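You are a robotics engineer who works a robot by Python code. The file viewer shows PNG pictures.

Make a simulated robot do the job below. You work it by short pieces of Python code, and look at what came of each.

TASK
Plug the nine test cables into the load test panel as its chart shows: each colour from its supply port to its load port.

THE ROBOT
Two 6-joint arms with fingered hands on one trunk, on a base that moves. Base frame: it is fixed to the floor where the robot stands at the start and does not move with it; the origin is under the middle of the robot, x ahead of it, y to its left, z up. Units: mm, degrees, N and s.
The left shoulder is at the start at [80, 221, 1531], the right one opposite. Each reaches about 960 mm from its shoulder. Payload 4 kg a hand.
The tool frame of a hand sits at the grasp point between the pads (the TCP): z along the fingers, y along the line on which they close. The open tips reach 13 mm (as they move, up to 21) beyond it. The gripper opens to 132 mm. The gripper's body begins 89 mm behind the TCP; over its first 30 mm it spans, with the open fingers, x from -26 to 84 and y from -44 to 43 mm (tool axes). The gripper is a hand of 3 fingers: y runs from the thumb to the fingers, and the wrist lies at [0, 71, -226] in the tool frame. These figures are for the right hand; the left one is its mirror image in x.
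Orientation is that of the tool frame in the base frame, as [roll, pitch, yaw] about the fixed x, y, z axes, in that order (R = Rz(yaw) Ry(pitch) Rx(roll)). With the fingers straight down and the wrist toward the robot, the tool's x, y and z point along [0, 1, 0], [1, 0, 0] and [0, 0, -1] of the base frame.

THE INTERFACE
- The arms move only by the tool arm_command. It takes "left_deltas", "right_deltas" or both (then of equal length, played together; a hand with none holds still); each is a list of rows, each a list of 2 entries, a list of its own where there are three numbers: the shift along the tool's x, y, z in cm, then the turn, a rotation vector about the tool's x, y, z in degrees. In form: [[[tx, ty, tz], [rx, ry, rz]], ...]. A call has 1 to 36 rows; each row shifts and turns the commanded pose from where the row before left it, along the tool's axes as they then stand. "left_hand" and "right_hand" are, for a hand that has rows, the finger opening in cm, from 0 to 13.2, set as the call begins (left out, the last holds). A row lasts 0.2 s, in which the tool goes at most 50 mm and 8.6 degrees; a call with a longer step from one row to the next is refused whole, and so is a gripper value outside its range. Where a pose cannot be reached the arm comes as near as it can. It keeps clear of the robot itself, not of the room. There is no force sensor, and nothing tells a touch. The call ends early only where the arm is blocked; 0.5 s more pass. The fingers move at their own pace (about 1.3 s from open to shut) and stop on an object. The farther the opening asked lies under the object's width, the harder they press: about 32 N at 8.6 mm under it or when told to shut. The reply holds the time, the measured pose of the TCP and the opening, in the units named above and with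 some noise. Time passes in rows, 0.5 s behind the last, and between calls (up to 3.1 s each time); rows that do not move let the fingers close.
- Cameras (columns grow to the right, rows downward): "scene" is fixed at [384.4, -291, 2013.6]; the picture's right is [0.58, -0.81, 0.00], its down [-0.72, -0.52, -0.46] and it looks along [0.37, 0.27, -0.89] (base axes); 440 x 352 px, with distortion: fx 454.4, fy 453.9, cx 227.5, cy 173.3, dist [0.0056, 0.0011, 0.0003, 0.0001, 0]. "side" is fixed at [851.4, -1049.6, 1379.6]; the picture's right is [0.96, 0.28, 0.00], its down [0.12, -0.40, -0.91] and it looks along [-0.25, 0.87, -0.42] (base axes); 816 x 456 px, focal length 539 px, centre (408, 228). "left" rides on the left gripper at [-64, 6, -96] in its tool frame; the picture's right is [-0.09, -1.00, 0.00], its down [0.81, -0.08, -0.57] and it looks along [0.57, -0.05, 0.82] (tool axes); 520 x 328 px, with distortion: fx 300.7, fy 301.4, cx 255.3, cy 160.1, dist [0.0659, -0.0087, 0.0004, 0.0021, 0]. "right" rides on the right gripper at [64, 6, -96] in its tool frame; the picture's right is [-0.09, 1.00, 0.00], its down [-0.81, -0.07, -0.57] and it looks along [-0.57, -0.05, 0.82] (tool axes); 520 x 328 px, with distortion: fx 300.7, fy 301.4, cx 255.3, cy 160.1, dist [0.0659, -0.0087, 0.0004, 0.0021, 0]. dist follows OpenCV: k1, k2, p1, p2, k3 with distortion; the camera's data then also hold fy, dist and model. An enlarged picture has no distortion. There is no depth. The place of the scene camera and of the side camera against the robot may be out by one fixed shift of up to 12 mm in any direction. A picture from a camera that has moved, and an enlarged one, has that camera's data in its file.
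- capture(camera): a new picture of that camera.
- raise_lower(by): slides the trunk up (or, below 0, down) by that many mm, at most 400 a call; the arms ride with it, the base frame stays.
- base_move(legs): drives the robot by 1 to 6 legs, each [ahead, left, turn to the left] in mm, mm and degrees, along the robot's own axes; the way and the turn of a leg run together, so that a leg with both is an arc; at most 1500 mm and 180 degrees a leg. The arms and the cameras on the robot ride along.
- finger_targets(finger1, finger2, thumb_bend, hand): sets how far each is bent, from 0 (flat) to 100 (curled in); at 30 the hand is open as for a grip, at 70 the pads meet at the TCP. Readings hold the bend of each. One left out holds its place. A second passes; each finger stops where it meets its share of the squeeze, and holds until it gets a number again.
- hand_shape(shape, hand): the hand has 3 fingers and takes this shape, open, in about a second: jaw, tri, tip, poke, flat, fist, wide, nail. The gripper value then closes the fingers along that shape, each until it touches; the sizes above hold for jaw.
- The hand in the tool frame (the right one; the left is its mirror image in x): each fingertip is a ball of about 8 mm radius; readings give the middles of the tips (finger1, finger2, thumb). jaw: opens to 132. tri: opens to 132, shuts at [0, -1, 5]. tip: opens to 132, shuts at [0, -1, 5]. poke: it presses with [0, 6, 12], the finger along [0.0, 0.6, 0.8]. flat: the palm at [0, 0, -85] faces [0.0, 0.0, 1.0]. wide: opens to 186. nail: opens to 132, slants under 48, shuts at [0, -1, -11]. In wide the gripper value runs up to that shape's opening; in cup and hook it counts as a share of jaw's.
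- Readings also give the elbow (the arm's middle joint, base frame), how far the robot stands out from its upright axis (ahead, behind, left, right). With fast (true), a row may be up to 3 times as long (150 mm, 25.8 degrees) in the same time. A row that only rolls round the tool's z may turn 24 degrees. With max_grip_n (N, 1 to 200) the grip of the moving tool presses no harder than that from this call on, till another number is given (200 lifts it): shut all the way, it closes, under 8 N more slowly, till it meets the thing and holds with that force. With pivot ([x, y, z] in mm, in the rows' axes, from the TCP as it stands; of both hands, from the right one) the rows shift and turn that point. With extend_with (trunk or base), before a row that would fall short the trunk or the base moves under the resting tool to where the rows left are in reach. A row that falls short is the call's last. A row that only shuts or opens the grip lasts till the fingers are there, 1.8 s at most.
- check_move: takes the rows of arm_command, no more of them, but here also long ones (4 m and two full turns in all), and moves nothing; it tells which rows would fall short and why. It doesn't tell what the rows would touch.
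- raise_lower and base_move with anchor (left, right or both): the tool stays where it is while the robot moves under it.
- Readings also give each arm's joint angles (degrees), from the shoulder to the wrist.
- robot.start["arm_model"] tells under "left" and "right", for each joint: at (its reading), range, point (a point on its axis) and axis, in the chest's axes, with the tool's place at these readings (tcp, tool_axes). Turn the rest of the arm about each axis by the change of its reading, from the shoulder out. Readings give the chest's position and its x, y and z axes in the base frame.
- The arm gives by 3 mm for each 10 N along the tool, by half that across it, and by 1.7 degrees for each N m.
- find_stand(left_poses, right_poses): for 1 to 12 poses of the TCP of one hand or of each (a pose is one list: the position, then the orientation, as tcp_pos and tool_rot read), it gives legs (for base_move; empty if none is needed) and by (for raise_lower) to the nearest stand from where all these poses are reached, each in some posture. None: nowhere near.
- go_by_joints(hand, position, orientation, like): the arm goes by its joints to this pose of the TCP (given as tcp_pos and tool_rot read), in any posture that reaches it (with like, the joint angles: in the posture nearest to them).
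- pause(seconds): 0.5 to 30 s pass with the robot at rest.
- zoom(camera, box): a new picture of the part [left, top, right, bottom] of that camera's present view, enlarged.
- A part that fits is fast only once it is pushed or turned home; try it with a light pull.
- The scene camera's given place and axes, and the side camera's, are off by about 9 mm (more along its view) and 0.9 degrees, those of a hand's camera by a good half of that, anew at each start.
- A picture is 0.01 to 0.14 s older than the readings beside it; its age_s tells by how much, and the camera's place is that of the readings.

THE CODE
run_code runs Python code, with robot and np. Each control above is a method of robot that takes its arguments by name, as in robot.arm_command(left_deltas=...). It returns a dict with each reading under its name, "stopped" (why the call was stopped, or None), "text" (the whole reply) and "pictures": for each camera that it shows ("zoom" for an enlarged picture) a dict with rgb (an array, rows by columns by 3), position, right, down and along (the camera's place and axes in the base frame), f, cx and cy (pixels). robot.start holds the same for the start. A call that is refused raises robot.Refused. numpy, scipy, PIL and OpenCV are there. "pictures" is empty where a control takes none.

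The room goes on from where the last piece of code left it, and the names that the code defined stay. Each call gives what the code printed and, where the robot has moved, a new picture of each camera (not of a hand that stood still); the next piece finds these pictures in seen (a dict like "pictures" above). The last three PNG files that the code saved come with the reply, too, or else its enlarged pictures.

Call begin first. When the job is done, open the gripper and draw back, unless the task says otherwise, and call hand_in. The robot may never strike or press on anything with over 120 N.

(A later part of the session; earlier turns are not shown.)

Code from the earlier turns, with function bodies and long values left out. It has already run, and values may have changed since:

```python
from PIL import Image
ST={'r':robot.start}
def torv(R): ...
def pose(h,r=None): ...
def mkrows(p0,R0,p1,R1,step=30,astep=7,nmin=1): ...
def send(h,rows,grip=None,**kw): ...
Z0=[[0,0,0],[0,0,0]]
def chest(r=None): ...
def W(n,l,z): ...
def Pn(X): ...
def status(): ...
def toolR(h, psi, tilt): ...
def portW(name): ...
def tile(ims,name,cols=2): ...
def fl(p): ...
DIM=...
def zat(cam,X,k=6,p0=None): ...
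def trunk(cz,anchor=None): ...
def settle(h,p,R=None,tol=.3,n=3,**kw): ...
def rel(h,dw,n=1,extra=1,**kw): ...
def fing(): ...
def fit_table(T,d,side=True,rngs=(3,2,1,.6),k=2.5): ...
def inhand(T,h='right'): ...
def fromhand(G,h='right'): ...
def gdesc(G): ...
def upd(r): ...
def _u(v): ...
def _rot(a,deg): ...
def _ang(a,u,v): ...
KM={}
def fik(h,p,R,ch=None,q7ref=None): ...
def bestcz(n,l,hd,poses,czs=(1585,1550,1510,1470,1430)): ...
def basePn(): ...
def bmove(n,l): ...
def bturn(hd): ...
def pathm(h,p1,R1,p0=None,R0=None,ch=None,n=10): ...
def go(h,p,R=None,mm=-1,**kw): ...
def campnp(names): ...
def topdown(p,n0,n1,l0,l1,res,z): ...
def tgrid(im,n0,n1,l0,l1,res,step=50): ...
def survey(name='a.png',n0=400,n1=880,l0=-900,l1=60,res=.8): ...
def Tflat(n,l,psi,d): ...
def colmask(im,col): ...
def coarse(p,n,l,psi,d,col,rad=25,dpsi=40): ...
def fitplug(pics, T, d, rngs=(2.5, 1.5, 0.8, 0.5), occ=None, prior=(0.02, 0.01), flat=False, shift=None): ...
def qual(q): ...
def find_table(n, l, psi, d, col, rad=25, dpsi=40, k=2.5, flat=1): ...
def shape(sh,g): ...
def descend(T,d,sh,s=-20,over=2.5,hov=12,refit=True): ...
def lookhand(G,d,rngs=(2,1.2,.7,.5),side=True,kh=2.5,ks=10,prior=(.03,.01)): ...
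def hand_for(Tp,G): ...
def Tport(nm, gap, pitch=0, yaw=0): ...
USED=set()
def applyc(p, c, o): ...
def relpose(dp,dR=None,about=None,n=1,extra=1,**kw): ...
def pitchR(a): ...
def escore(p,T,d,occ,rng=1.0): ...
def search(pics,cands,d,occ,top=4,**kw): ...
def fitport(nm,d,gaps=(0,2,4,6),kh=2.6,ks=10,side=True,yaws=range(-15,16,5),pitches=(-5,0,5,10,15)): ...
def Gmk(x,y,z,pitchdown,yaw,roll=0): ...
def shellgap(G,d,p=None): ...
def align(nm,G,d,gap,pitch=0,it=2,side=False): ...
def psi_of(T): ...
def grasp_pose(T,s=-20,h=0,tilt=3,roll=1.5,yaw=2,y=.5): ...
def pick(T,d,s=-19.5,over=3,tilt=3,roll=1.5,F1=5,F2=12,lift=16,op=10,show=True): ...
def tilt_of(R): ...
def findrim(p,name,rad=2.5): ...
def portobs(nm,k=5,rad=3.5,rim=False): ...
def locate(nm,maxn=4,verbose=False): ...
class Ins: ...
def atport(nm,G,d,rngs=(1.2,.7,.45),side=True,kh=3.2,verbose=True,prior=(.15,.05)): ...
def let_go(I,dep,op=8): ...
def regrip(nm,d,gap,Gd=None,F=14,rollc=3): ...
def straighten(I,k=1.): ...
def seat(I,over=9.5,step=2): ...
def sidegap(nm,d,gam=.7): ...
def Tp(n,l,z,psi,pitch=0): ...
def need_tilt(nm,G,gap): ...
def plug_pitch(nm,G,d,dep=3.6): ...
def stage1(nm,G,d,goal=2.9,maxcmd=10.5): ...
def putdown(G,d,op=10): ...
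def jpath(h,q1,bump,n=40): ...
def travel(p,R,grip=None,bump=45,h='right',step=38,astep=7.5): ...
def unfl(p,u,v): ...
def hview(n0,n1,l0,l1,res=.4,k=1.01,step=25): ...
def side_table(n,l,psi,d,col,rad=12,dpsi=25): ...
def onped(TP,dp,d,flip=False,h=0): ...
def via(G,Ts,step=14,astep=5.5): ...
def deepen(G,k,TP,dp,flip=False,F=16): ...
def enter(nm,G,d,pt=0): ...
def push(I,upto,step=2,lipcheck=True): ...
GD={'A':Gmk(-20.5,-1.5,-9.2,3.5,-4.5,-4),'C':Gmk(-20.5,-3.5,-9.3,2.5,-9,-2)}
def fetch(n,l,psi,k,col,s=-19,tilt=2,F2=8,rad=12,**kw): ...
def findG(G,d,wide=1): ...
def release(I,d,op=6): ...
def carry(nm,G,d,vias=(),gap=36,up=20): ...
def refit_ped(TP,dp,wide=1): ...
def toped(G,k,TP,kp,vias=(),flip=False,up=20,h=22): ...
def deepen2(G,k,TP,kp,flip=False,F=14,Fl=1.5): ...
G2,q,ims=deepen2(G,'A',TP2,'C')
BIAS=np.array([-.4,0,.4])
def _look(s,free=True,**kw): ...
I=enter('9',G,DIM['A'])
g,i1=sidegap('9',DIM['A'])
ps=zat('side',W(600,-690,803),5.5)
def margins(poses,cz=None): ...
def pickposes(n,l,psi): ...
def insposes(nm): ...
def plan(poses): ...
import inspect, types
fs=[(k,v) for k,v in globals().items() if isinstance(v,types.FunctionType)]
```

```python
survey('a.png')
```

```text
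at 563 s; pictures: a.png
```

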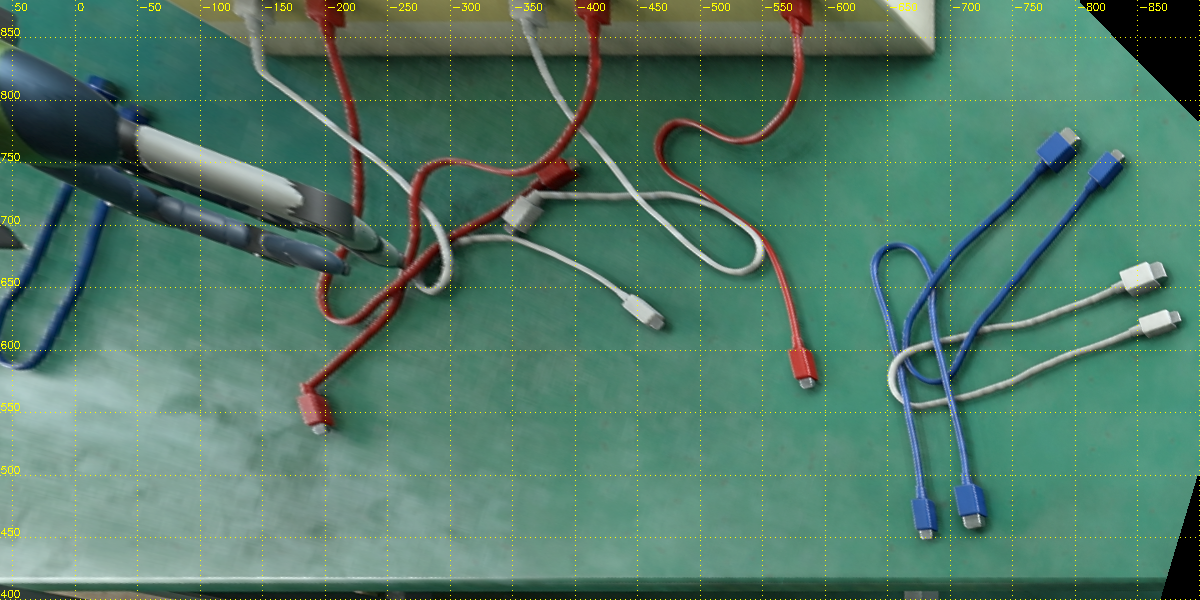

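```python
rel('right',[0,0,70],n=3)
trunk(1510); status()
TP,ip=side_table(745,-823,-42,DIM['C'],'b')
T,G,ims=fetch(762,-785,-45,'A','b')
tile([ip]+ims,'a.png'); status()
```

```text
!! right hand out of reach, approached as far as the arm can: row 3 (row 3: joint 5 at its end (1 is at the shoulder); short by 12.0 mm and 0.0 degrees)
left [408.79  15.79 933.2 ] [147.9, -0.1, 151.4] w 131.8 q [-5.0, -29.8, 0.0, 124.8, -0.1, -103.0, -0.1]
right [ 600.51 -399.44  874.  ] [-179.8, 4.9, -157.7] w 22.0 q [-9.3, -25.4, 0.0, 111.7, -29.0, -115.4, -40.5]
base [388.3, -150.4, 66.4] chest [388.9, -150.7, 1513.8] t 565.6
side coarse 0.65 pos [ 752.48 -833.27  803.35] yaw -41.2 pitch(up+) 0.0 roll -0.1 [0.93]
Traceback (most recent call last):
  File "code101", line 4, in <module>
    T,G,ims=fetch(762,-785,-45,'A','b')
            ~~~~~^^^^^^^^^^^^^^^^^^^^^^
  File "code85", line 4, in fetch
    travel(p,R,grip=d['W']+14); T,i0=find_table(n,l,psi,d,col,rad)
    ~~~~~~^^^^^^^^^^^^^^^^^^^^
  File "code74", line 19, in travel
    if nmax>max(815,pts[[0,-1],:,0][near[[0,-1]]].max()+1 if near[[0,-1]].any() else 0) or zmin<min(825,pts[[0,-1],:,2].min()-1) or min(a[0][3] for a in P_)<20: raise RuntimeError('path nmax %.0f zmin %.0f'%(nmax,zmin))
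                                                                                                                                                                 ^^^^^^^^^^^^^^^^^^^^^^^^^^^^^^^^^^^^^^^^^^^^^^^^^^^^^^^^^^
RuntimeError: path nmax 817 zmin 825
at 566 s; pictures: scene, right, left, side, 1439_zoom.png
```

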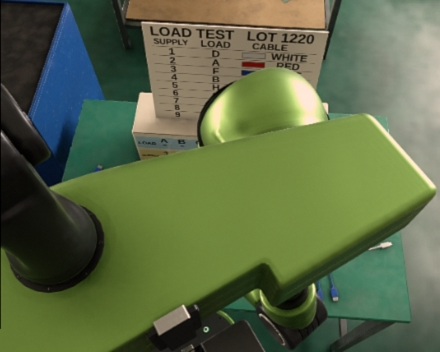

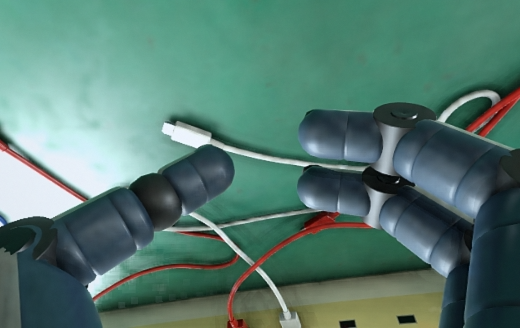

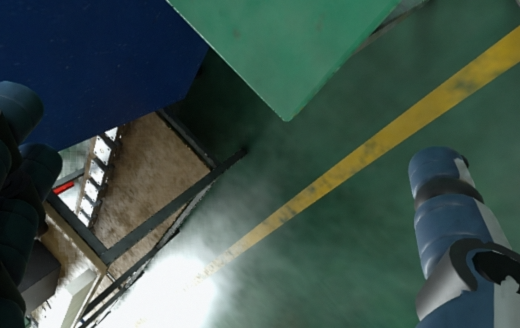

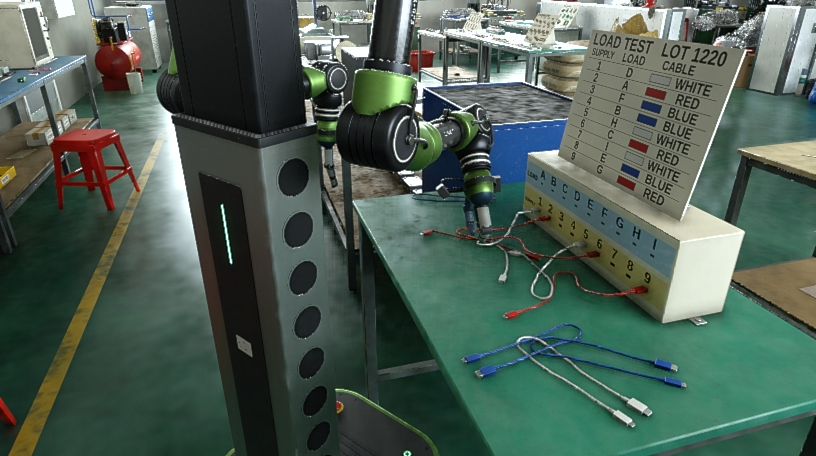

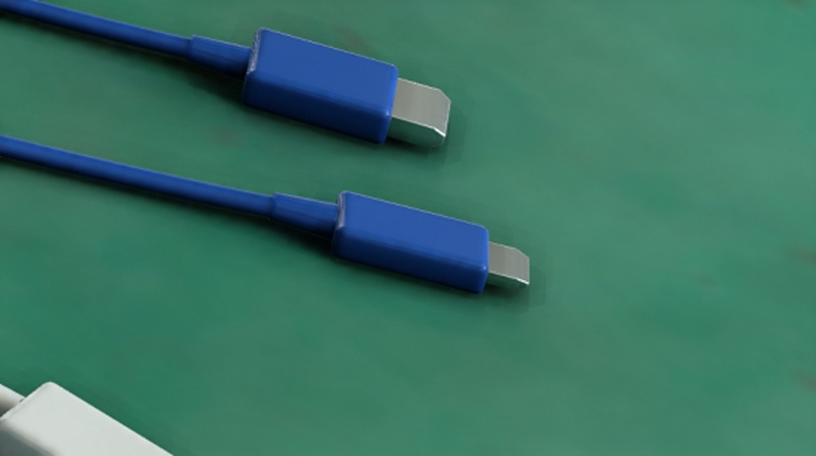

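```python
travel(W(690,-770,860),toolR('right',-45,0),grip=30,bump=15)
T,G,ims=fetch(762,-785,-45,'A','b')
tile([ip]+ims,'a.png'); status()
```

```text
!! right hand out of reach, approached as far as the arm can: row 7 (row 7: the arm would meet the robot's body; short by 17.0 mm and 4.0 degrees)
!! right hand out of reach, approached as far as the arm can: row 1 (row 1: the arm would meet the robot's body; short by 28.0 mm and 2.0 degrees)
Traceback (most recent call last):
  File "code102", line 2, in <module>
    T,G,ims=fetch(762,-785,-45,'A','b')
            ~~~~~^^^^^^^^^^^^^^^^^^^^^^
  File "code85", line 4, in fetch
    travel(p,R,grip=d['W']+14); T,i0=find_table(n,l,psi,d,col,rad)
    ~~~~~~^^^^^^^^^^^^^^^^^^^^
  File "code74", line 19, in travel
    if nmax>max(815,pts[[0,-1],:,0][near[[0,-1]]].max()+1 if near[[0,-1]].any() else 0) or zmin<min(825,pts[[0,-1],:,2].min()-1) or min(a[0][3] for a in P_)<20: raise RuntimeError('path nmax %.0f zmin %.0f'%(nmax,zmin))
                                                                                                                                                                 ^^^^^^^^^^^^^^^^^^^^^^^^^^^^^^^^^^^^^^^^^^^^^^^^^^^^^^^^^^
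RuntimeError: path nmax 820 zmin 825
at 568 s; pictures: scene, right, side
```

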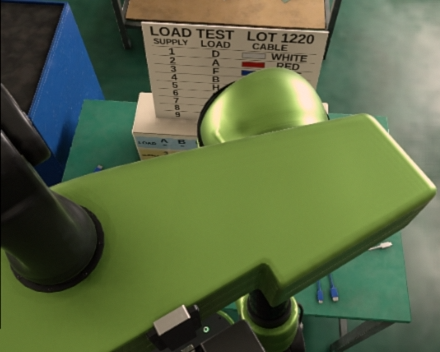

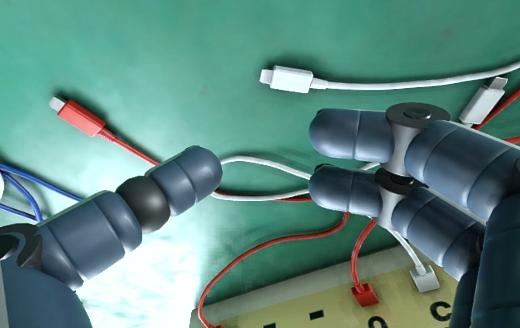

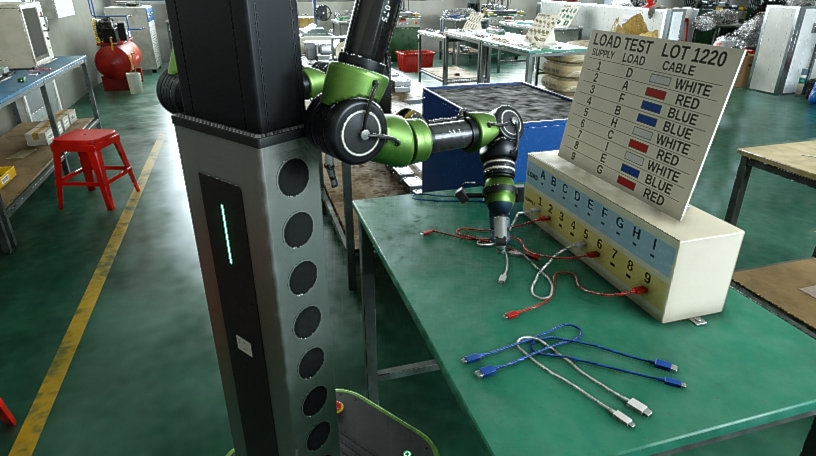

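```python
status(); print(ST['r']['right_elbow'] if 'right_elbow' in ST['r'] else [k for k in ST['r'] if 'elbow' in k], Pn(pose('right')[0]))
for n,l,z,ps in [(660,-480,870,-15),(690,-520,865,-15),(700,-600,860,-25),(700,-680,860,-35),(700,-760,860,-45),(750,-775,845,-45),(690,-600,850,5),(700,-700,850,-20)]:
    q,m=fik('right',W(n,l,z),toolR('right',ps,0)); print((n,l,z,ps),q.round(),round(m))
```

```text
left [408.91  15.6  933.  ] [147.9, -0.1, 151.3] w 131.8 q [-5.0, -29.8, 0.0, 124.8, -0.1, -103.0, 0.0]
right [ 612.84 -469.    882.  ] [178.0, 4.6, -171.9] w 30.3 q [14.0, -28.3, 0.0, 115.4, -31.1, -110.1, -49.1]
base [388.3, -150.4, 66.4] chest [388.8, -150.7, 1513.7] t 568.1
[533.0, -276.8, 1164.2] [ 612.84 -469.    882.  ]
(660, -480, 870, -15) [  20.  -19.    0.  107.  -36. -106.  -65.] 9
(690, -520, 865, -15) [  30.  -16.    0.  103.  -38. -100.  -73.] 15
(700, -600, 860, -25) [ 46. -12.   0.  99. -39. -96. -78.] 19
(700, -680, 860, -35) [ 60.  -6.   0.  93. -40. -94. -82.] 21
(700, -760, 860, -45) [ 71.   3.   0.  84. -40. -93. -82.] 22
(750, -775, 845, -45) [ 69.  11.   0.  71. -39. -91. -77.] 23
(690, -600, 850, 5) [  47.  -18.    0.  103.  -40.  -74. -100.] 39
(700, -700, 850, -20) [ 63.  -7.   0.  93. -40. -81. -94.] 34
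at 568 s; pictures: none, as the robot has not moved
```

```python
for n,l,z,ps in [(665,-475,875,-15),(700,-520,870,-15),(705,-600,865,-25),(700,-690,860,-35),(715,-765,855,-45)]:
    r=go('right',W(n,l,z),toolR('right',ps,0),step=25)
    if '!!' in str(r.get('stopped')) or r.get('stopped'): break
send('right',[Z0]); print(Pn(pose('right')[0]))
def fetch(n,l,psi,k,col,s=-19,tilt=2,F2=8,rad=12,lin=False,**kw):
    d=DIM[k]; T0=Tflat(n+12*np.cos(np.radians(psi)),l+12*np.sin(np.radians(psi)),psi,d); p,R=grasp_pose(T0,-24,42,0,0)
    if lin or np.linalg.norm(p-pose('right')[0])<70 and np.linalg.norm(torv(R.T@pose('right')[1]))<30: go('right',p,R,grip=d['W']+14,step=20,max_grip_n=200); send('right',[Z0])
    else: travel(p,R,grip=d['W']+14)
    if np.linalg.norm(p-pose('right')[0])>4: print('NOT THERE'); return None,None,[]
    T,i0=find_table(n,l,psi,d,col,rad)
    T,G,ims=pick(T,d,s=s,tilt=tilt,F2=F2,**kw); return T,G,ims
T,G,ims=fetch(762,-785,-45,'A','b')
tile([ip]+ims,'a.png'); status()
```

```text
!! right hand out of reach, approached as far as the arm can: row 1 (row 1: the arm would meet the robot's body; short by 16.0 mm and 3.0 degrees)
!! right hand out of reach, approached as far as the arm can: row 1 (row 1: the arm would meet the robot's body; short by 21.0 mm and 2.0 degrees)
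!! right hand out of reach, approached as far as the arm can: row 1 (row 1: the arm would meet the robot's body; short by 23.0 mm and 1.0 degrees)
!! right hand out of reach, approached as far as the arm can: row 1 (row 1: the arm would meet the robot's body; short by 23.0 mm and 1.0 degrees)
!! right hand out of reach, approached as far as the arm can: row 1 (row 1: the arm would meet the robot's body; short by 24.0 mm and 2.0 degrees)
[ 615.05 -468.86  882.4 ]
Traceback (most recent call last):
  File "code104", line 12, in <module>
    T,G,ims=fetch(762,-785,-45,'A','b')
            ~~~~~^^^^^^^^^^^^^^^^^^^^^^
  File "code104", line 8, in fetch
    else: travel(p,R,grip=d['W']+14)
          ~~~~~~^^^^^^^^^^^^^^^^^^^^
  File "code74", line 19, in travel
    if nmax>max(815,pts[[0,-1],:,0][near[[0,-1]]].max()+1 if near[[0,-1]].any() else 0) or zmin<min(825,pts[[0,-1],:,2].min()-1) or min(a[0][3] for a in P_)<20: raise RuntimeError('path nmax %.0f zmin %.0f'%(nmax,zmin))
                                                                                                                                                                 ^^^^^^^^^^^^^^^^^^^^^^^^^^^^^^^^^^^^^^^^^^^^^^^^^^^^^^^^^^
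RuntimeError: path nmax 820 zmin 825
at 570 s; pictures: scene, side
```

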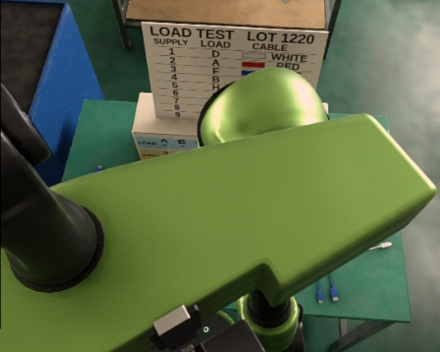

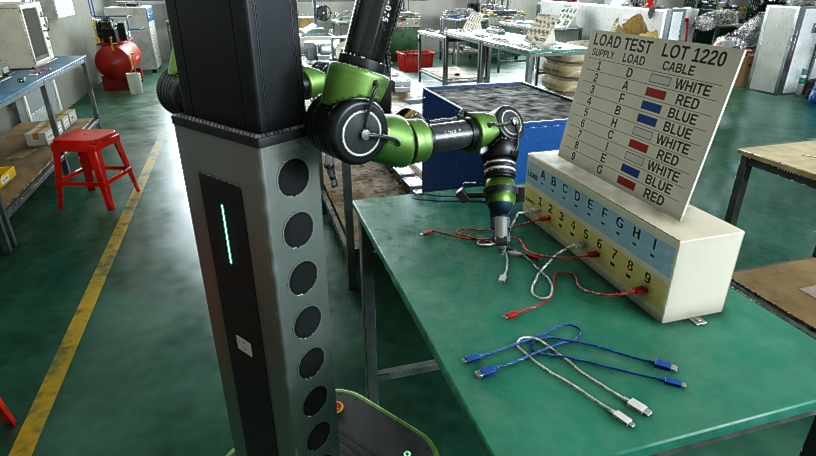

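```python
def elbow_of(q,h='right'):
    k=KM[h]; ax=k['ax']; return k['S']+_rot(ax[0],q[0])@_rot(ax[1],q[1])@(k['E']-k['S'])
print(elbow_of(np.array(ST['r']['right_joint angles'])))
def chk(p,R):
    p0,R0=pose('right'); r=robot.check_move(right_deltas=mkrows(p0,R0,p,R,step=30,astep=7)); return r['text'][:400]
trunk(1580,'right'); status()
for n,l,z,ps in [(665,-475,875,-15),(700,-520,870,-15),(705,-600,865,-25),(700,-690,860,-35),(715,-765,855,-45)]:
    q,m=fik('right',W(n,l,z),toolR('right',ps,0)); print((n,l,z,ps),q.round(),round(m),elbow_of(q).round())
print(chk(W(715,-765,860),toolR('right',-45,0)))
```

```text
[ -62.48 -184.52 -348.52]
left [408.71  15.85 998.7 ] [147.9, -0.1, 151.3] w 131.8 q [-4.9, -29.8, 0.0, 125.3, -0.1, -103.5, -0.2]
right [ 615.29 -469.24  881.8 ] [178.0, 4.6, -171.5] w 30.3 q [14.2, -25.8, 0.0, 103.0, -29.9, -101.3, -44.4]
base [388.3, -150.4, 66.4] chest [388.5, -149.7, 1577.4] t 571.7
(665, -475, 875, -15) [ 19. -17.   0.  95. -34. -99. -59.] 16 [  10. -196. -370.]
(700, -520, 870, -15) [ 30. -12.   0.  90. -37. -93. -68.] 22 [  39. -198. -374.]
(705, -600, 865, -25) [ 46.  -9.   0.  86. -39. -89. -72.] 26 [  63. -205. -376.]
(700, -690, 860, -35) [ 62.  -3.   0.  79. -40. -84. -76.] 27 [  86. -238. -376.]
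(715, -765, 855, -45) [ 71.   8.   0.  65. -40. -83. -73.] 20 [ 107. -306. -365.]
every row is in reach
right fingertips at the last pose, as now bent (base frame): [[1005.0, -242.0, 872.0], [1028.0, -247.0, 871.0], [1006.0, -290.0, 873.0]]
at 572 s; pictures: scene, left, side
```

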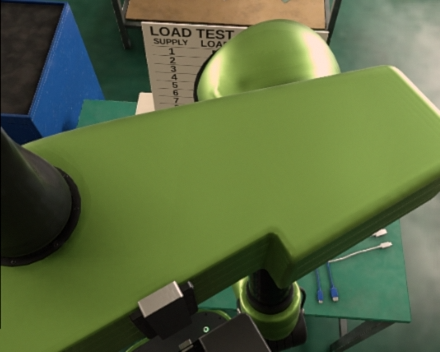

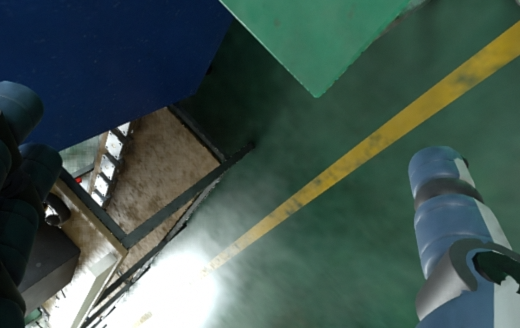

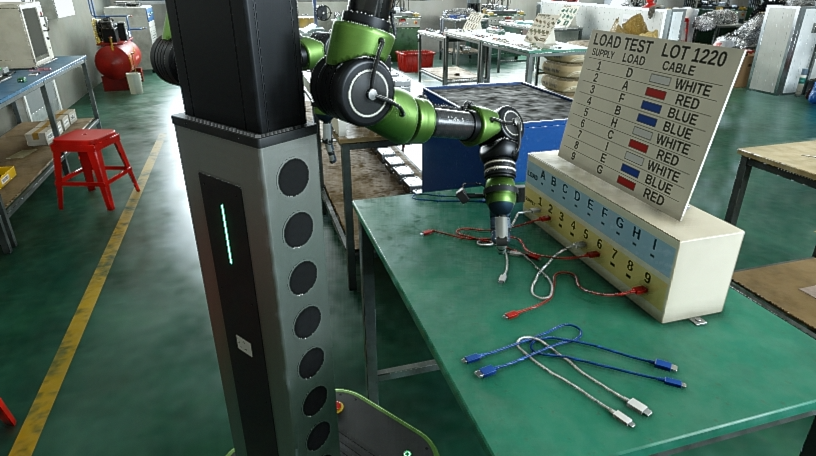

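```python
def send(h,rows,grip=None,**kw):
    r=None
    for i in range(0,len(rows),36):
        a={h+'_deltas':rows[i:i+36]}
        if grip is not None: a[h+'_hand']=grip/10
        r=upd(robot.arm_command(**a,**kw))
        if r.get('stopped') or 'out of reach' in r['text']: raise RuntimeError('STOPPED '+str(r.get('stopped')))
    return r
go('right',W(715,-765,860),toolR('right',-45,0),step=30); trunk(1520,'right')
T,G,ims=fetch(762,-785,-45,'A','b')
tile([ip]+ims,'a.png'); status()
```

```text
coarse 0.93 pos [ 765.52 -795.14  804.06] yaw -45.5 pitch(up+) -0.1 roll 0.0 [0.99]
down [ 752.61 -780.38  798.5 ] inhand [-19.05  -1.44  -4.78] rot(roll,pitch,yaw in plug axes) [ 1.28  2.5  -1.89] [1.0]
w 10.6 tips [[12.0, 10.9, -11.2], [-12.0, 12.2, -10.2], [-0.2, -13.9, -12.6]]
t583.5 pos [ 764.83 -794.72  803.94] yaw -50.6 pitch(up+) -1.2 roll 0.1 | inhand [-19.02  -2.09  -5.17] rot(roll,pitch,yaw in plug axes) [ 1.36  3.18 -7.07] sh [0. 0. 0.] [1.0]
t584.4 pos [ 765.36 -795.3   817.45] yaw -51.7 pitch(up+) 0.3 roll -2.6 | inhand [-19.14  -2.44  -4.66] rot(roll,pitch,yaw in plug axes) [-1.43  1.91 -8.06] sh [0. 0. 0.] [0.99]
w 9.1 tips [[12.3, 10.2, -10.2], [-11.7, 12.2, -10.4], [-0.2, -13.1, -12.7]]
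t585.2 pos [ 764.79 -793.92  817.65] yaw -51.3 pitch(up+) 0.7 roll -4.0 | inhand [-19.21  -2.29  -4.38] rot(roll,pitch,yaw in plug axes) [-2.91  1.54 -7.61] sh [-0.8  1.4  0.5] [0.99, 0.93]
HELD w 9.1 tips [[12.3, 10.2, -10.2], [-11.7, 12.2, -10.4], [-0.2, -13.1, -12.7]]
left [410.15  15.88 941.8 ] [148.1, -0.1, 151.4] w 131.8 q [-4.9, -29.7, 0.0, 124.5, -0.1, -102.7, -0.2]
right [ 753.31 -780.58  812.1 ] [-178.7, 1.9, 168.6] w 9.1 q [68.7, 12.5, 0.0, 61.6, -41.4, -82.7, -71.4]
base [388.3, -150.4, 66.4] chest [389.4, -149.9, 1524.1] t 585.2
at 585 s; pictures: scene, right, left, side, a.png
```

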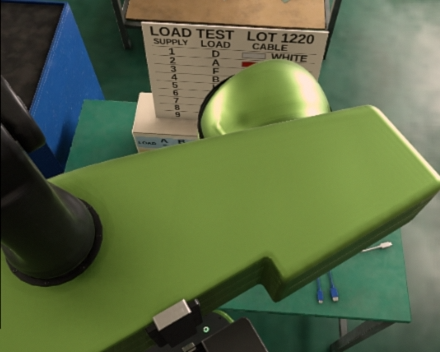

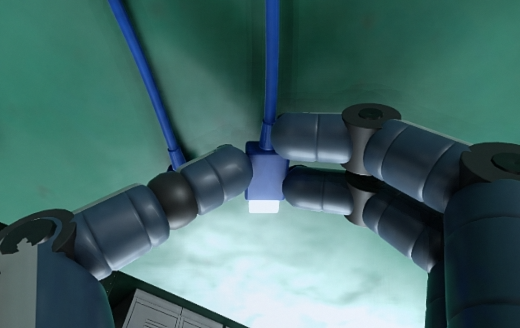

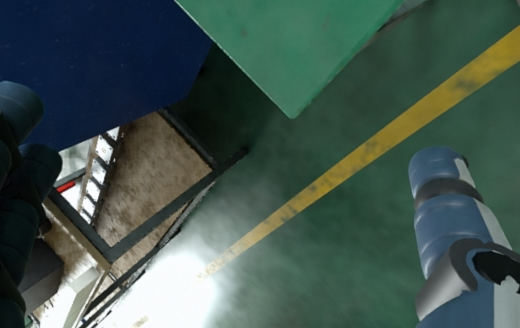

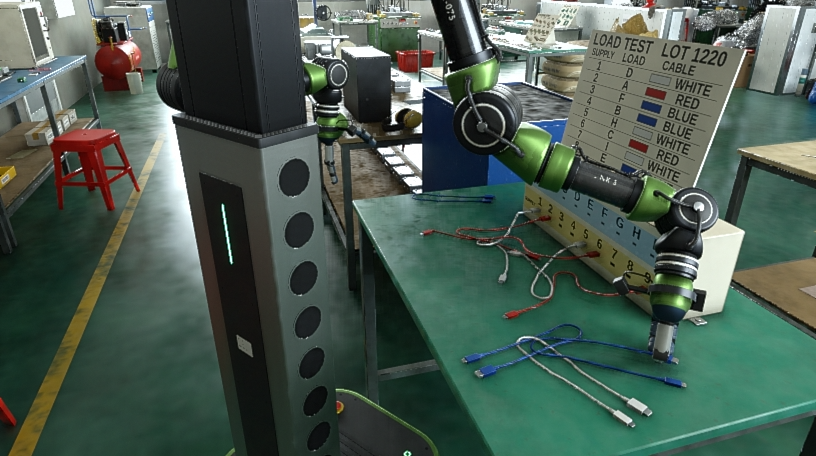

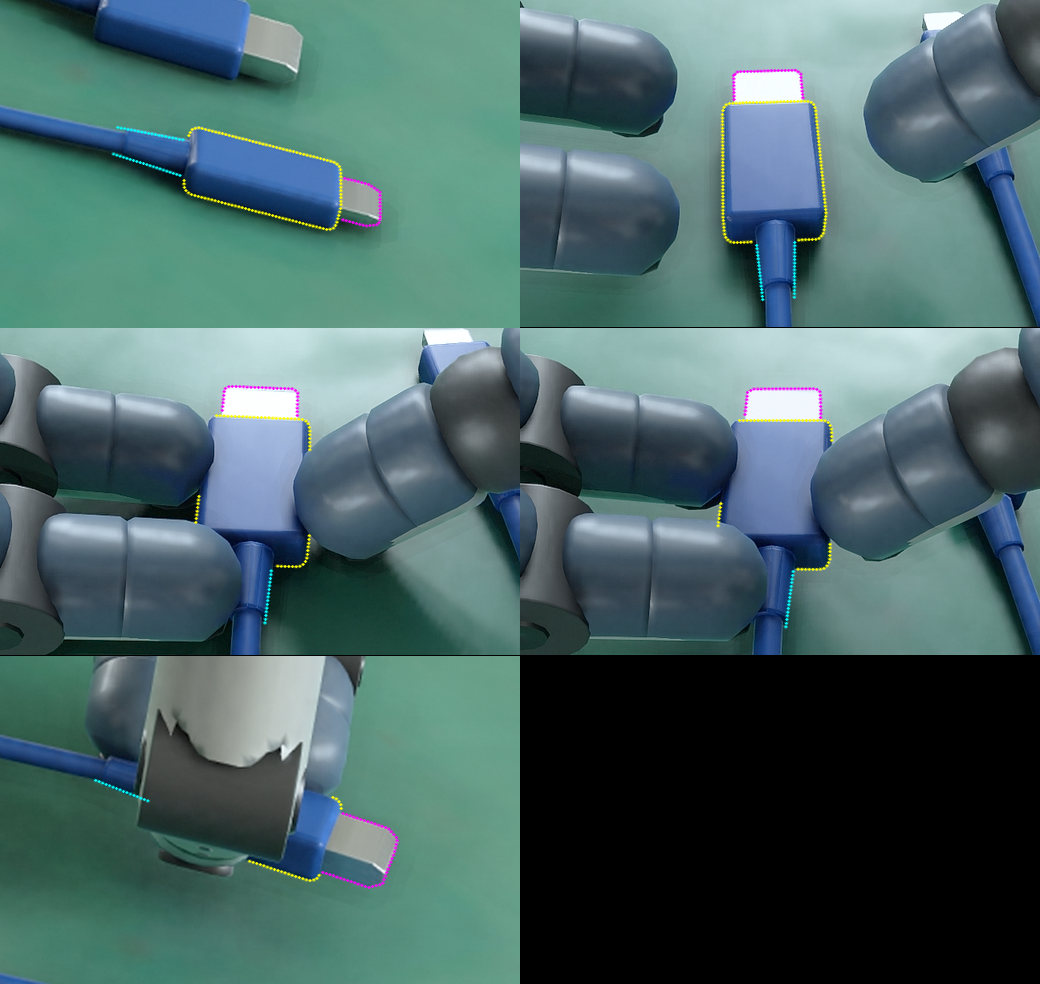

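```python
G,TP2,i2=toped(G,'A',TP,'C',up=10,h=22)
G2,q,ims=deepen2(G,'A',TP2,'C')
tile(i2+ims,'a.png')
```

```text
inhand [-19.25  -2.13  -3.03] rot(roll,pitch,yaw in plug axes) [-4.87  7.09 -4.27] [0.25] w 0.0 tips [[11.9, 4.0, -11.4], [-11.8, 4.2, -11.2], [-0.1, -4.2, -13.0]]
ped pos [ 752.43 -833.15  803.35] yaw -41.3 pitch(up+) 0.0 roll -0.2 moved [-0.1  0.1  0. ] [0.94] (95, 96)
inhand [-20.28  -3.56  -5.83] rot(roll,pitch,yaw in plug axes) [-0.17  5.31 -1.32] [0.13] w 0.0 tips [[11.5, 4.0, -11.1], [-11.8, 4.6, -9.1], [-0.3, -3.8, -13.8]]
inhand [-19.08  -4.02  -7.93] rot(roll,pitch,yaw in plug axes) [-7.4   2.01 -1.19] [0.1] w 0.0 tips [[11.5, 4.0, -11.1], [-12.6, 3.3, -11.0], [-0.2, -3.8, -12.4]]
at 599 s; pictures: scene, right, side, a.png
```

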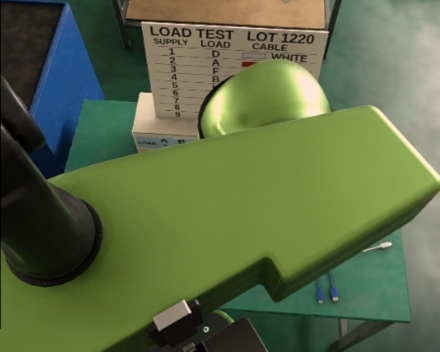

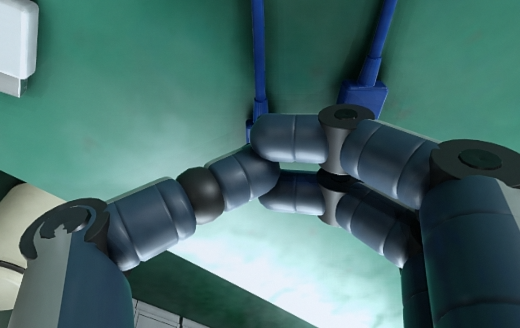

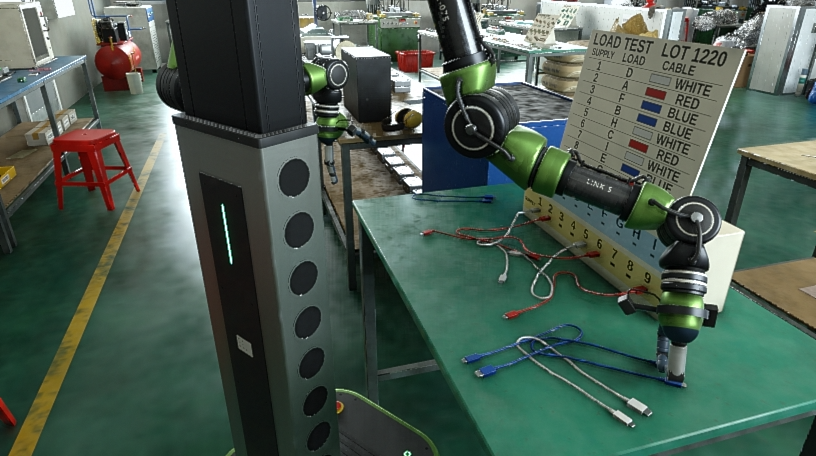

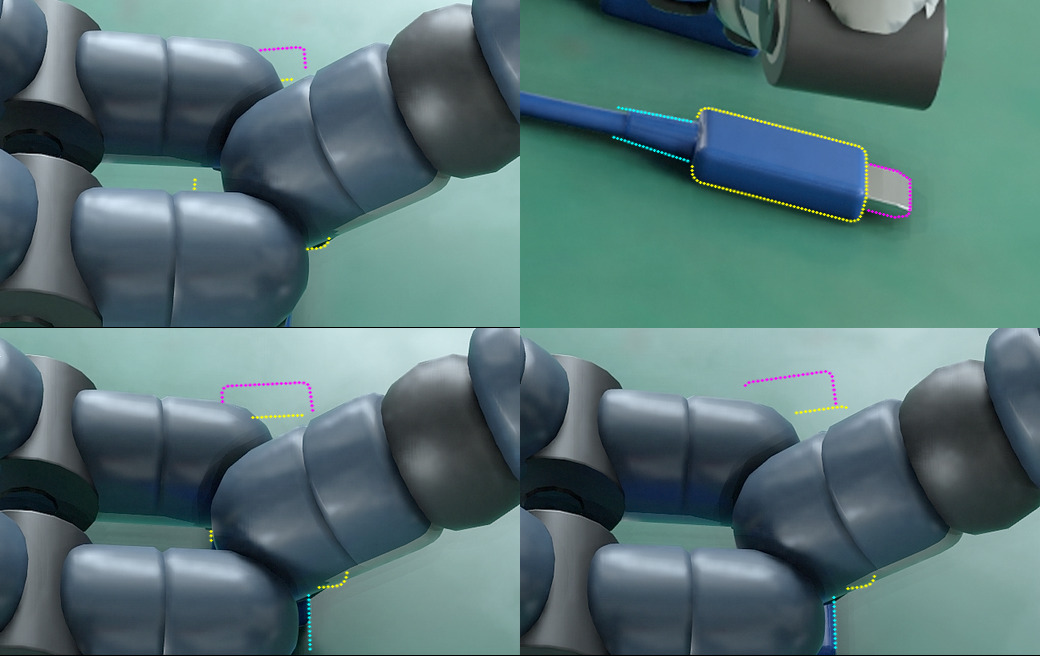

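```python
send('right',[Z0],grip=30,max_grip_n=200); go('right',W(730,-790,850),toolR('right',-45,0),step=15); send('right',[Z0])
im=hview(660,820,-880,-700); Image.fromarray(im).save('a.png')
TP,ip=side_table(743.5,-825.3,-41,DIM['C'],'b',rad=6,dpsi=10)
```

```text
side coarse 0.66 pos [ 752.67 -833.25  803.35] yaw -41.0 pitch(up+) 0.0 roll -0.1 [0.94]
at 604 s; pictures: scene, right, side, a.png
```

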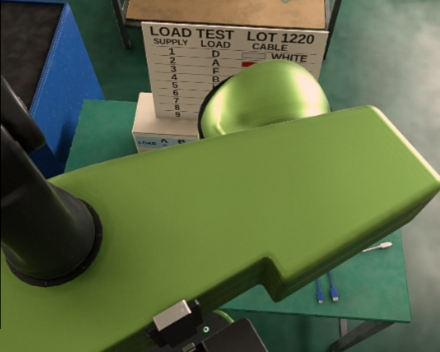

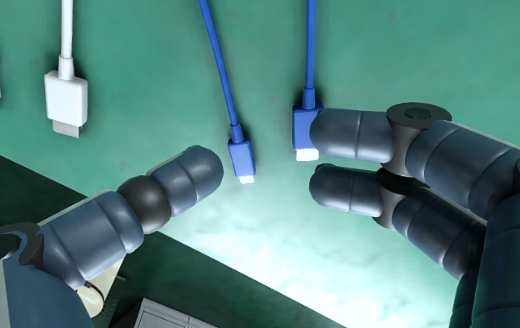

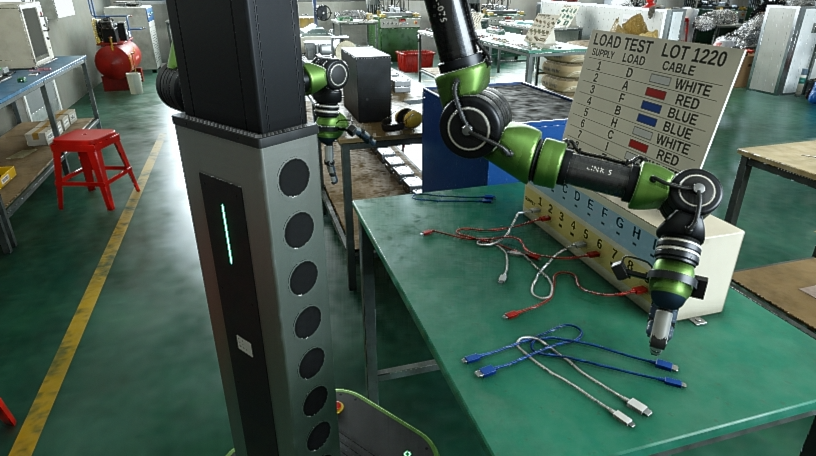

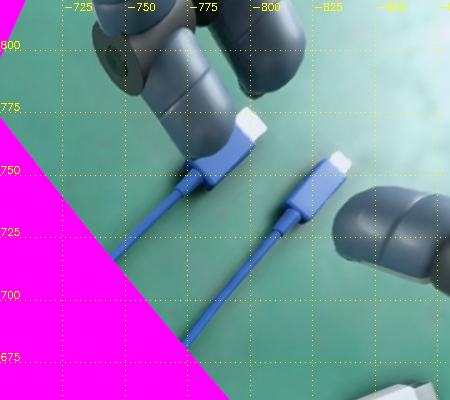

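```python
def held(): return ST['r']['right_grip_width']>2
def grab(n,l,psi,k,col,TP,kp,vias=(),flip=False,over=4,s=-19,tilt=2,F=14,up=8,h=20,**kw):
    T,G,ims=fetch(n,l,psi,k,col,s=s,tilt=tilt,F2=0,over=over,**kw)
    if T is None: return None,ims
    G,TP2,i2=toped(G,k,TP,kp,vias=vias,flip=flip,up=up,h=h); ims=ims[-1:]+i2
    if not held(): print('LOST before pedestal'); return None,ims
    G2,q,i3=deepen2(G,k,TP2,kp,flip=flip,F=F); ims+=i3
    if not held() or q<.6: print('LOST/poor after deepen'); return None,ims
    return G2,ims
G2,ims=grab(758,-787,-46,'A','b',TP,'C')
tile(ims,'a.png')
```

```text
coarse 0.92 pos [ 767.47 -795.04  804.05] yaw -46.3 pitch(up+) -0.1 roll -0.0 [0.9]
down [ 754.16 -782.42  798.1 ] inhand [-19.21  -1.28  -5.2 ] rot(roll,pitch,yaw in plug axes) [ 1.59  2.71 -1.85] [1.0]
w 11.8 tips [[11.3, 9.2, -10.4], [-12.2, 12.8, -11.1], [0.4, -16.0, -13.3]]
t611.0 pos [ 766.44 -798.09  804.27] yaw -49.7 pitch(up+) -0.9 roll 0.1 | inhand [-18.67  -2.72  -5.6 ] rot(roll,pitch,yaw in plug axes) [ 1.36  3.44 -5.25] sh [0. 0. 0.] [0.98]
t612.0 pos [ 764.43 -796.4   816.29] yaw -49.9 pitch(up+) -1.2 roll 1.0 | inhand [-18.82  -2.7   -4.88] rot(roll,pitch,yaw in plug axes) [ 2.26  3.56 -5.45] sh [0. 0. 0.] [0.98]
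HELD w 11.4 tips [[11.3, 9.2, -10.4], [-12.2, 12.8, -11.1], [0.1, -15.6, -12.5]]
inhand [-18.81  -2.75  -4.97] rot(roll,pitch,yaw in plug axes) [ 2.02  3.29 -5.67] [0.99] w 11.4 tips [[11.3, 9.2, -10.4], [-12.2, 12.8, -11.1], [0.1, -15.6, -12.5]]
ped pos [ 752.72 -833.07  803.34] yaw -39.7 pitch(up+) 0.0 roll -0.2 moved [-0.1  0.2 -0. ] [0.96] (93, 96)
inhand [-19.4   -2.62  -8.01] rot(roll,pitch,yaw in plug axes) [-3.4   4.17 -4.08] [1.0] w 10.7 tips [[11.3, 9.2, -10.4], [-12.2, 12.8, -11.1], [-0.7, -15.8, -11.8]]
inhand [-19.73  -2.02  -8.07] rot(roll,pitch,yaw in plug axes) [-6.65  2.01 -3.87] [0.95] w 9.6 tips [[11.3, 9.2, -10.4], [-12.2, 12.8, -11.1], [-0.5, -14.6, -12.9]]
at 622 s; pictures: scene, right, side, a.png
```

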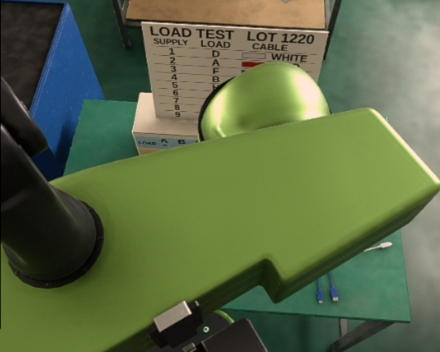

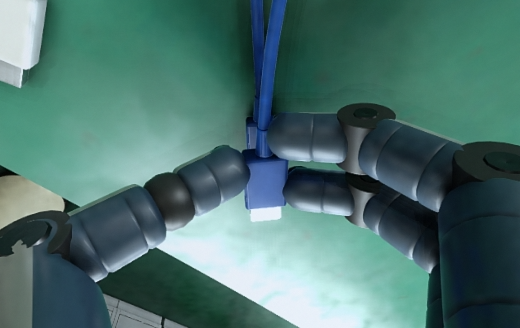

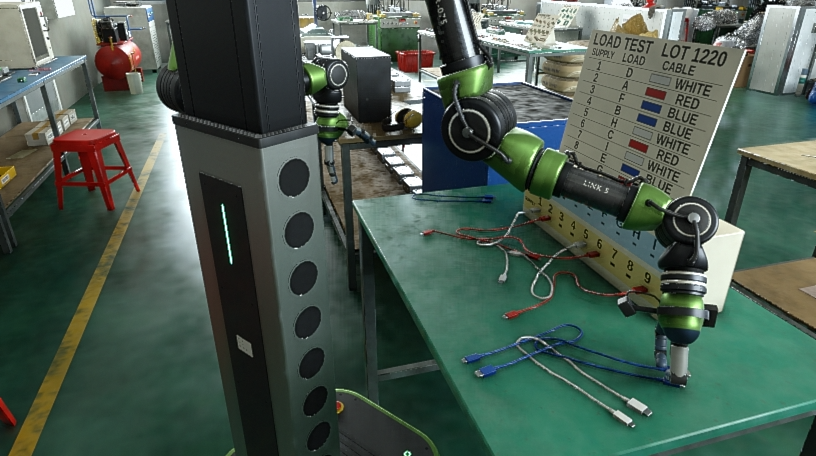

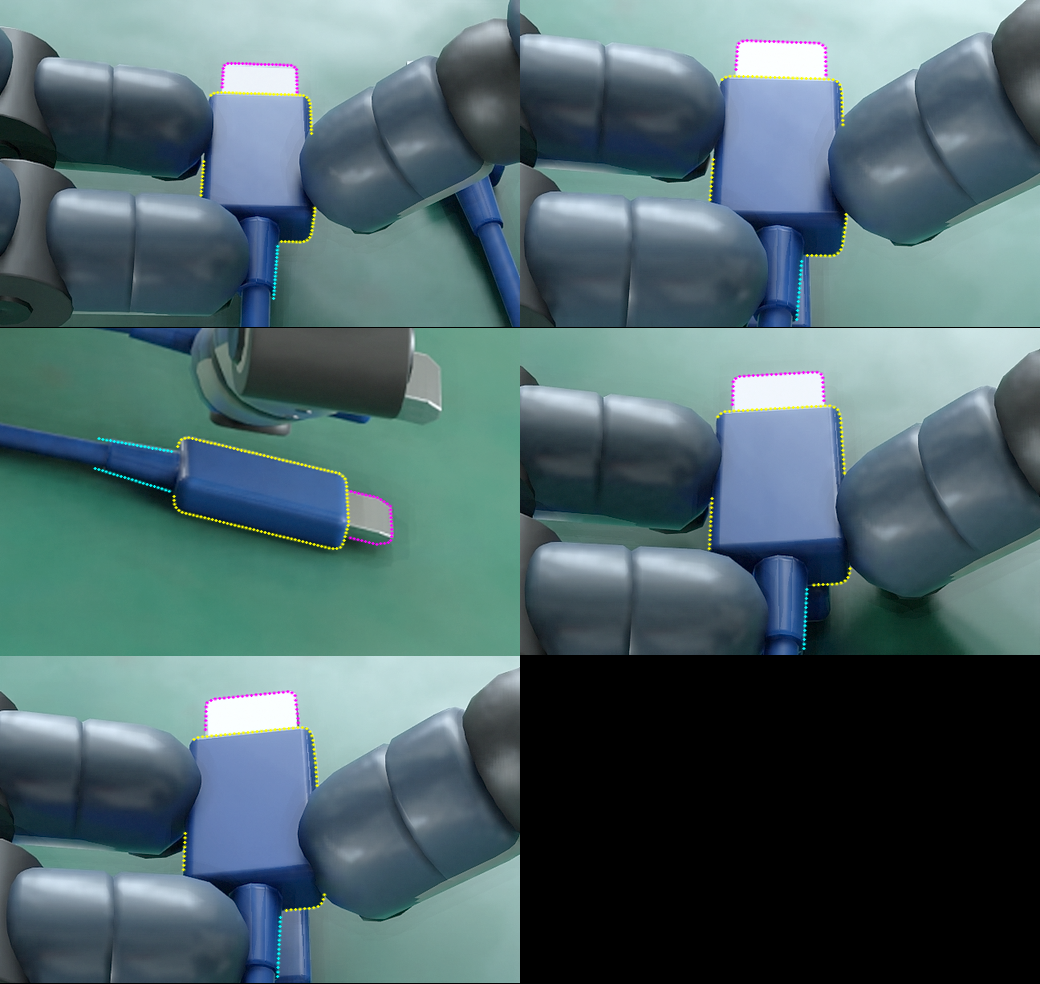

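```python
TP2,ip=refit_ped(TP,DIM['C'])
G3,q,ims=deepen2(G2,'A',TP2,'C')
tile([ip]+ims,'a.png'); print(need_tilt('8',G3,-.3))
```

```text
ped pos [ 750.91 -831.79  803.35] yaw -38.4 pitch(up+) 0.0 roll -0.0 moved [-2.3 -0.1  0. ] [0.86] (52, 56)
inhand [-19.62  -2.25  -7.94] rot(roll,pitch,yaw in plug axes) [-3.65  4.4  -3.67] [0.98] w 10.8 tips [[12.1, 10.1, -11.7], [-12.7, 14.0, -11.8], [0.4, -16.1, -12.0]]
inhand [-19.86  -2.    -8.63] rot(roll,pitch,yaw in plug axes) [-6.12  3.89 -3.47] [0.97] w 9.9 tips [[10.9, 8.9, -11.1], [-12.1, 12.5, -10.6], [-0.3, -13.7, -12.8]]
4.091866202332733
at 630 s; pictures: scene, side, a.png
```

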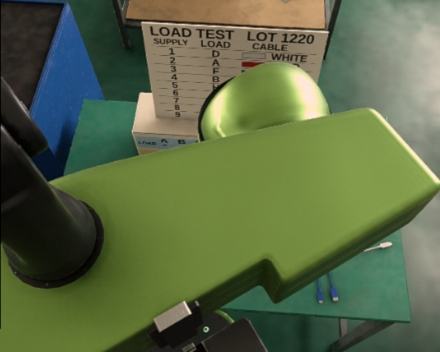

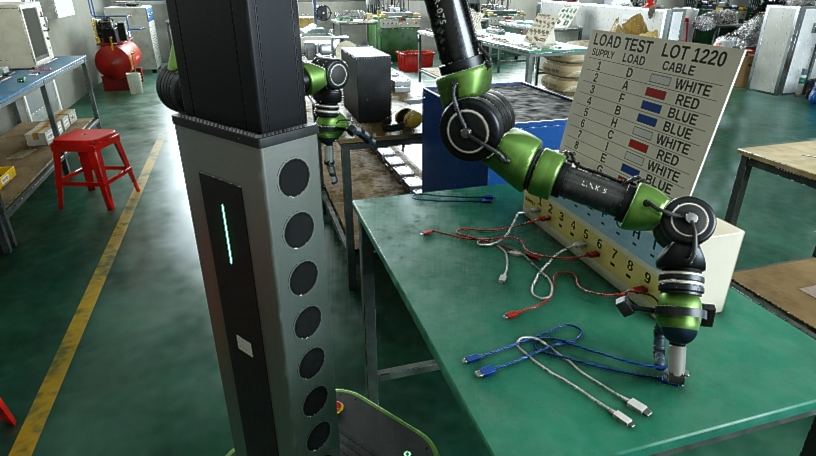

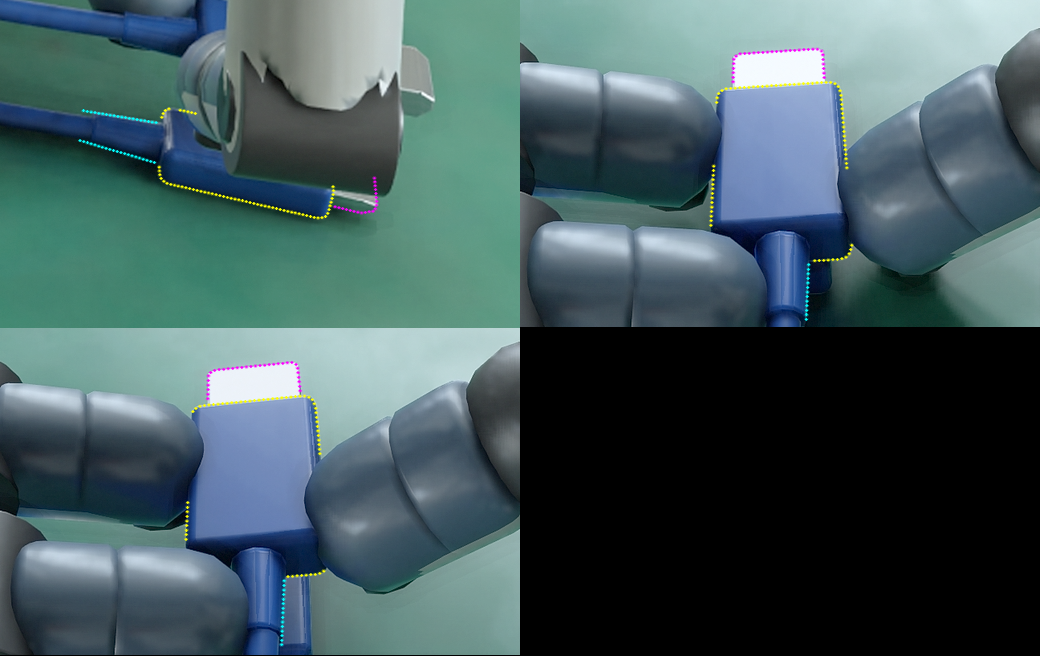

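```python
vias=[Tp(745,-790,852,-35),Tp(745,-720,862,-20),Tp(765,-640,866,-5),Tp(780,-585,860,0)]
for v in vias+[Tport('8',36),Tport('8',0)]:
    q,m=fik('right',*hand_for(v,G3)); print(round(m),q.round(),elbow_of(q).round())
G,im=carry('8',G3,DIM['A'],vias)
I=enter('8',G,DIM['A'])
tile([im]+I.ims[-3:],'a.png')
```

```text
27 [ 74.   4.   0.  80. -34. -77. -91.] [  93. -280. -371.]
33 [ 67.  -5.   0.  91. -33. -74. -99.] [  79. -226. -376.]
35 [  56.   -9.    0.   96.  -32.  -73. -103.] [  64. -201. -376.]
35 [ 46. -10.   0.  95. -33. -74. -98.] [  58. -201. -375.]
32 [ 45.  -6.   0.  89. -34. -73. -96.] [  74. -217. -376.]
29 [ 44.  -1.   0.  84. -34. -73. -95.] [  99. -242. -375.]
inhand [-19.94  -1.95  -8.78] rot(roll,pitch,yaw in plug axes) [-7.04  3.69 -3.37] [1.0] w 10.0 tips [[10.9, 8.9, -11.1], [-12.1, 12.5, -10.6], [-0.3, -13.7, -12.8]]
t638.8 tip-port [-28.03  -1.35  -0.68] ypr [-0.   0.3 -0.9] | G [-19.92  -1.95  -8.81] [-7.1  3.7 -3.4] 87 [1.0] w 10.0
t639.6 tip-port [-10.22   0.53  -0.9 ] ypr [-0.1 -0.1  0.4] | G [-20.15  -1.92  -8.55] [-6.8  3.5 -3.4] 8 [1.0] w 10.0
c-10.6 tip [-10.2   0.5  -0.9] ypr [-0. -0.  0.] sh 7.82 G [-20.2  -1.9  -8.5] [-7.  3. -3.] 1.0 8
c-8.0 tip [-7.7  0.8 -0.5] ypr [-0.  0.  0.] sh 7.82 G [-20.2  -1.9  -8.4] [-7.  3. -3.] 1.0 8
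c-5.4 tip [-4.8 -0.2 -1.3] ypr [-0.  0.  0.] sh 7.82 G [-20.4  -1.9  -8.4] [-7.  3. -3.] 1.0 8
c-2.9 tip [-2.3  0.1 -0.9] ypr [-0.  1.  0.] sh 7.86 G [-20.5  -1.9  -8.2] [-7.  3. -3.] 0.99 8'
tilt 3.2 need 3.7
at 642 s; pictures: scene, right, side, a.png
```

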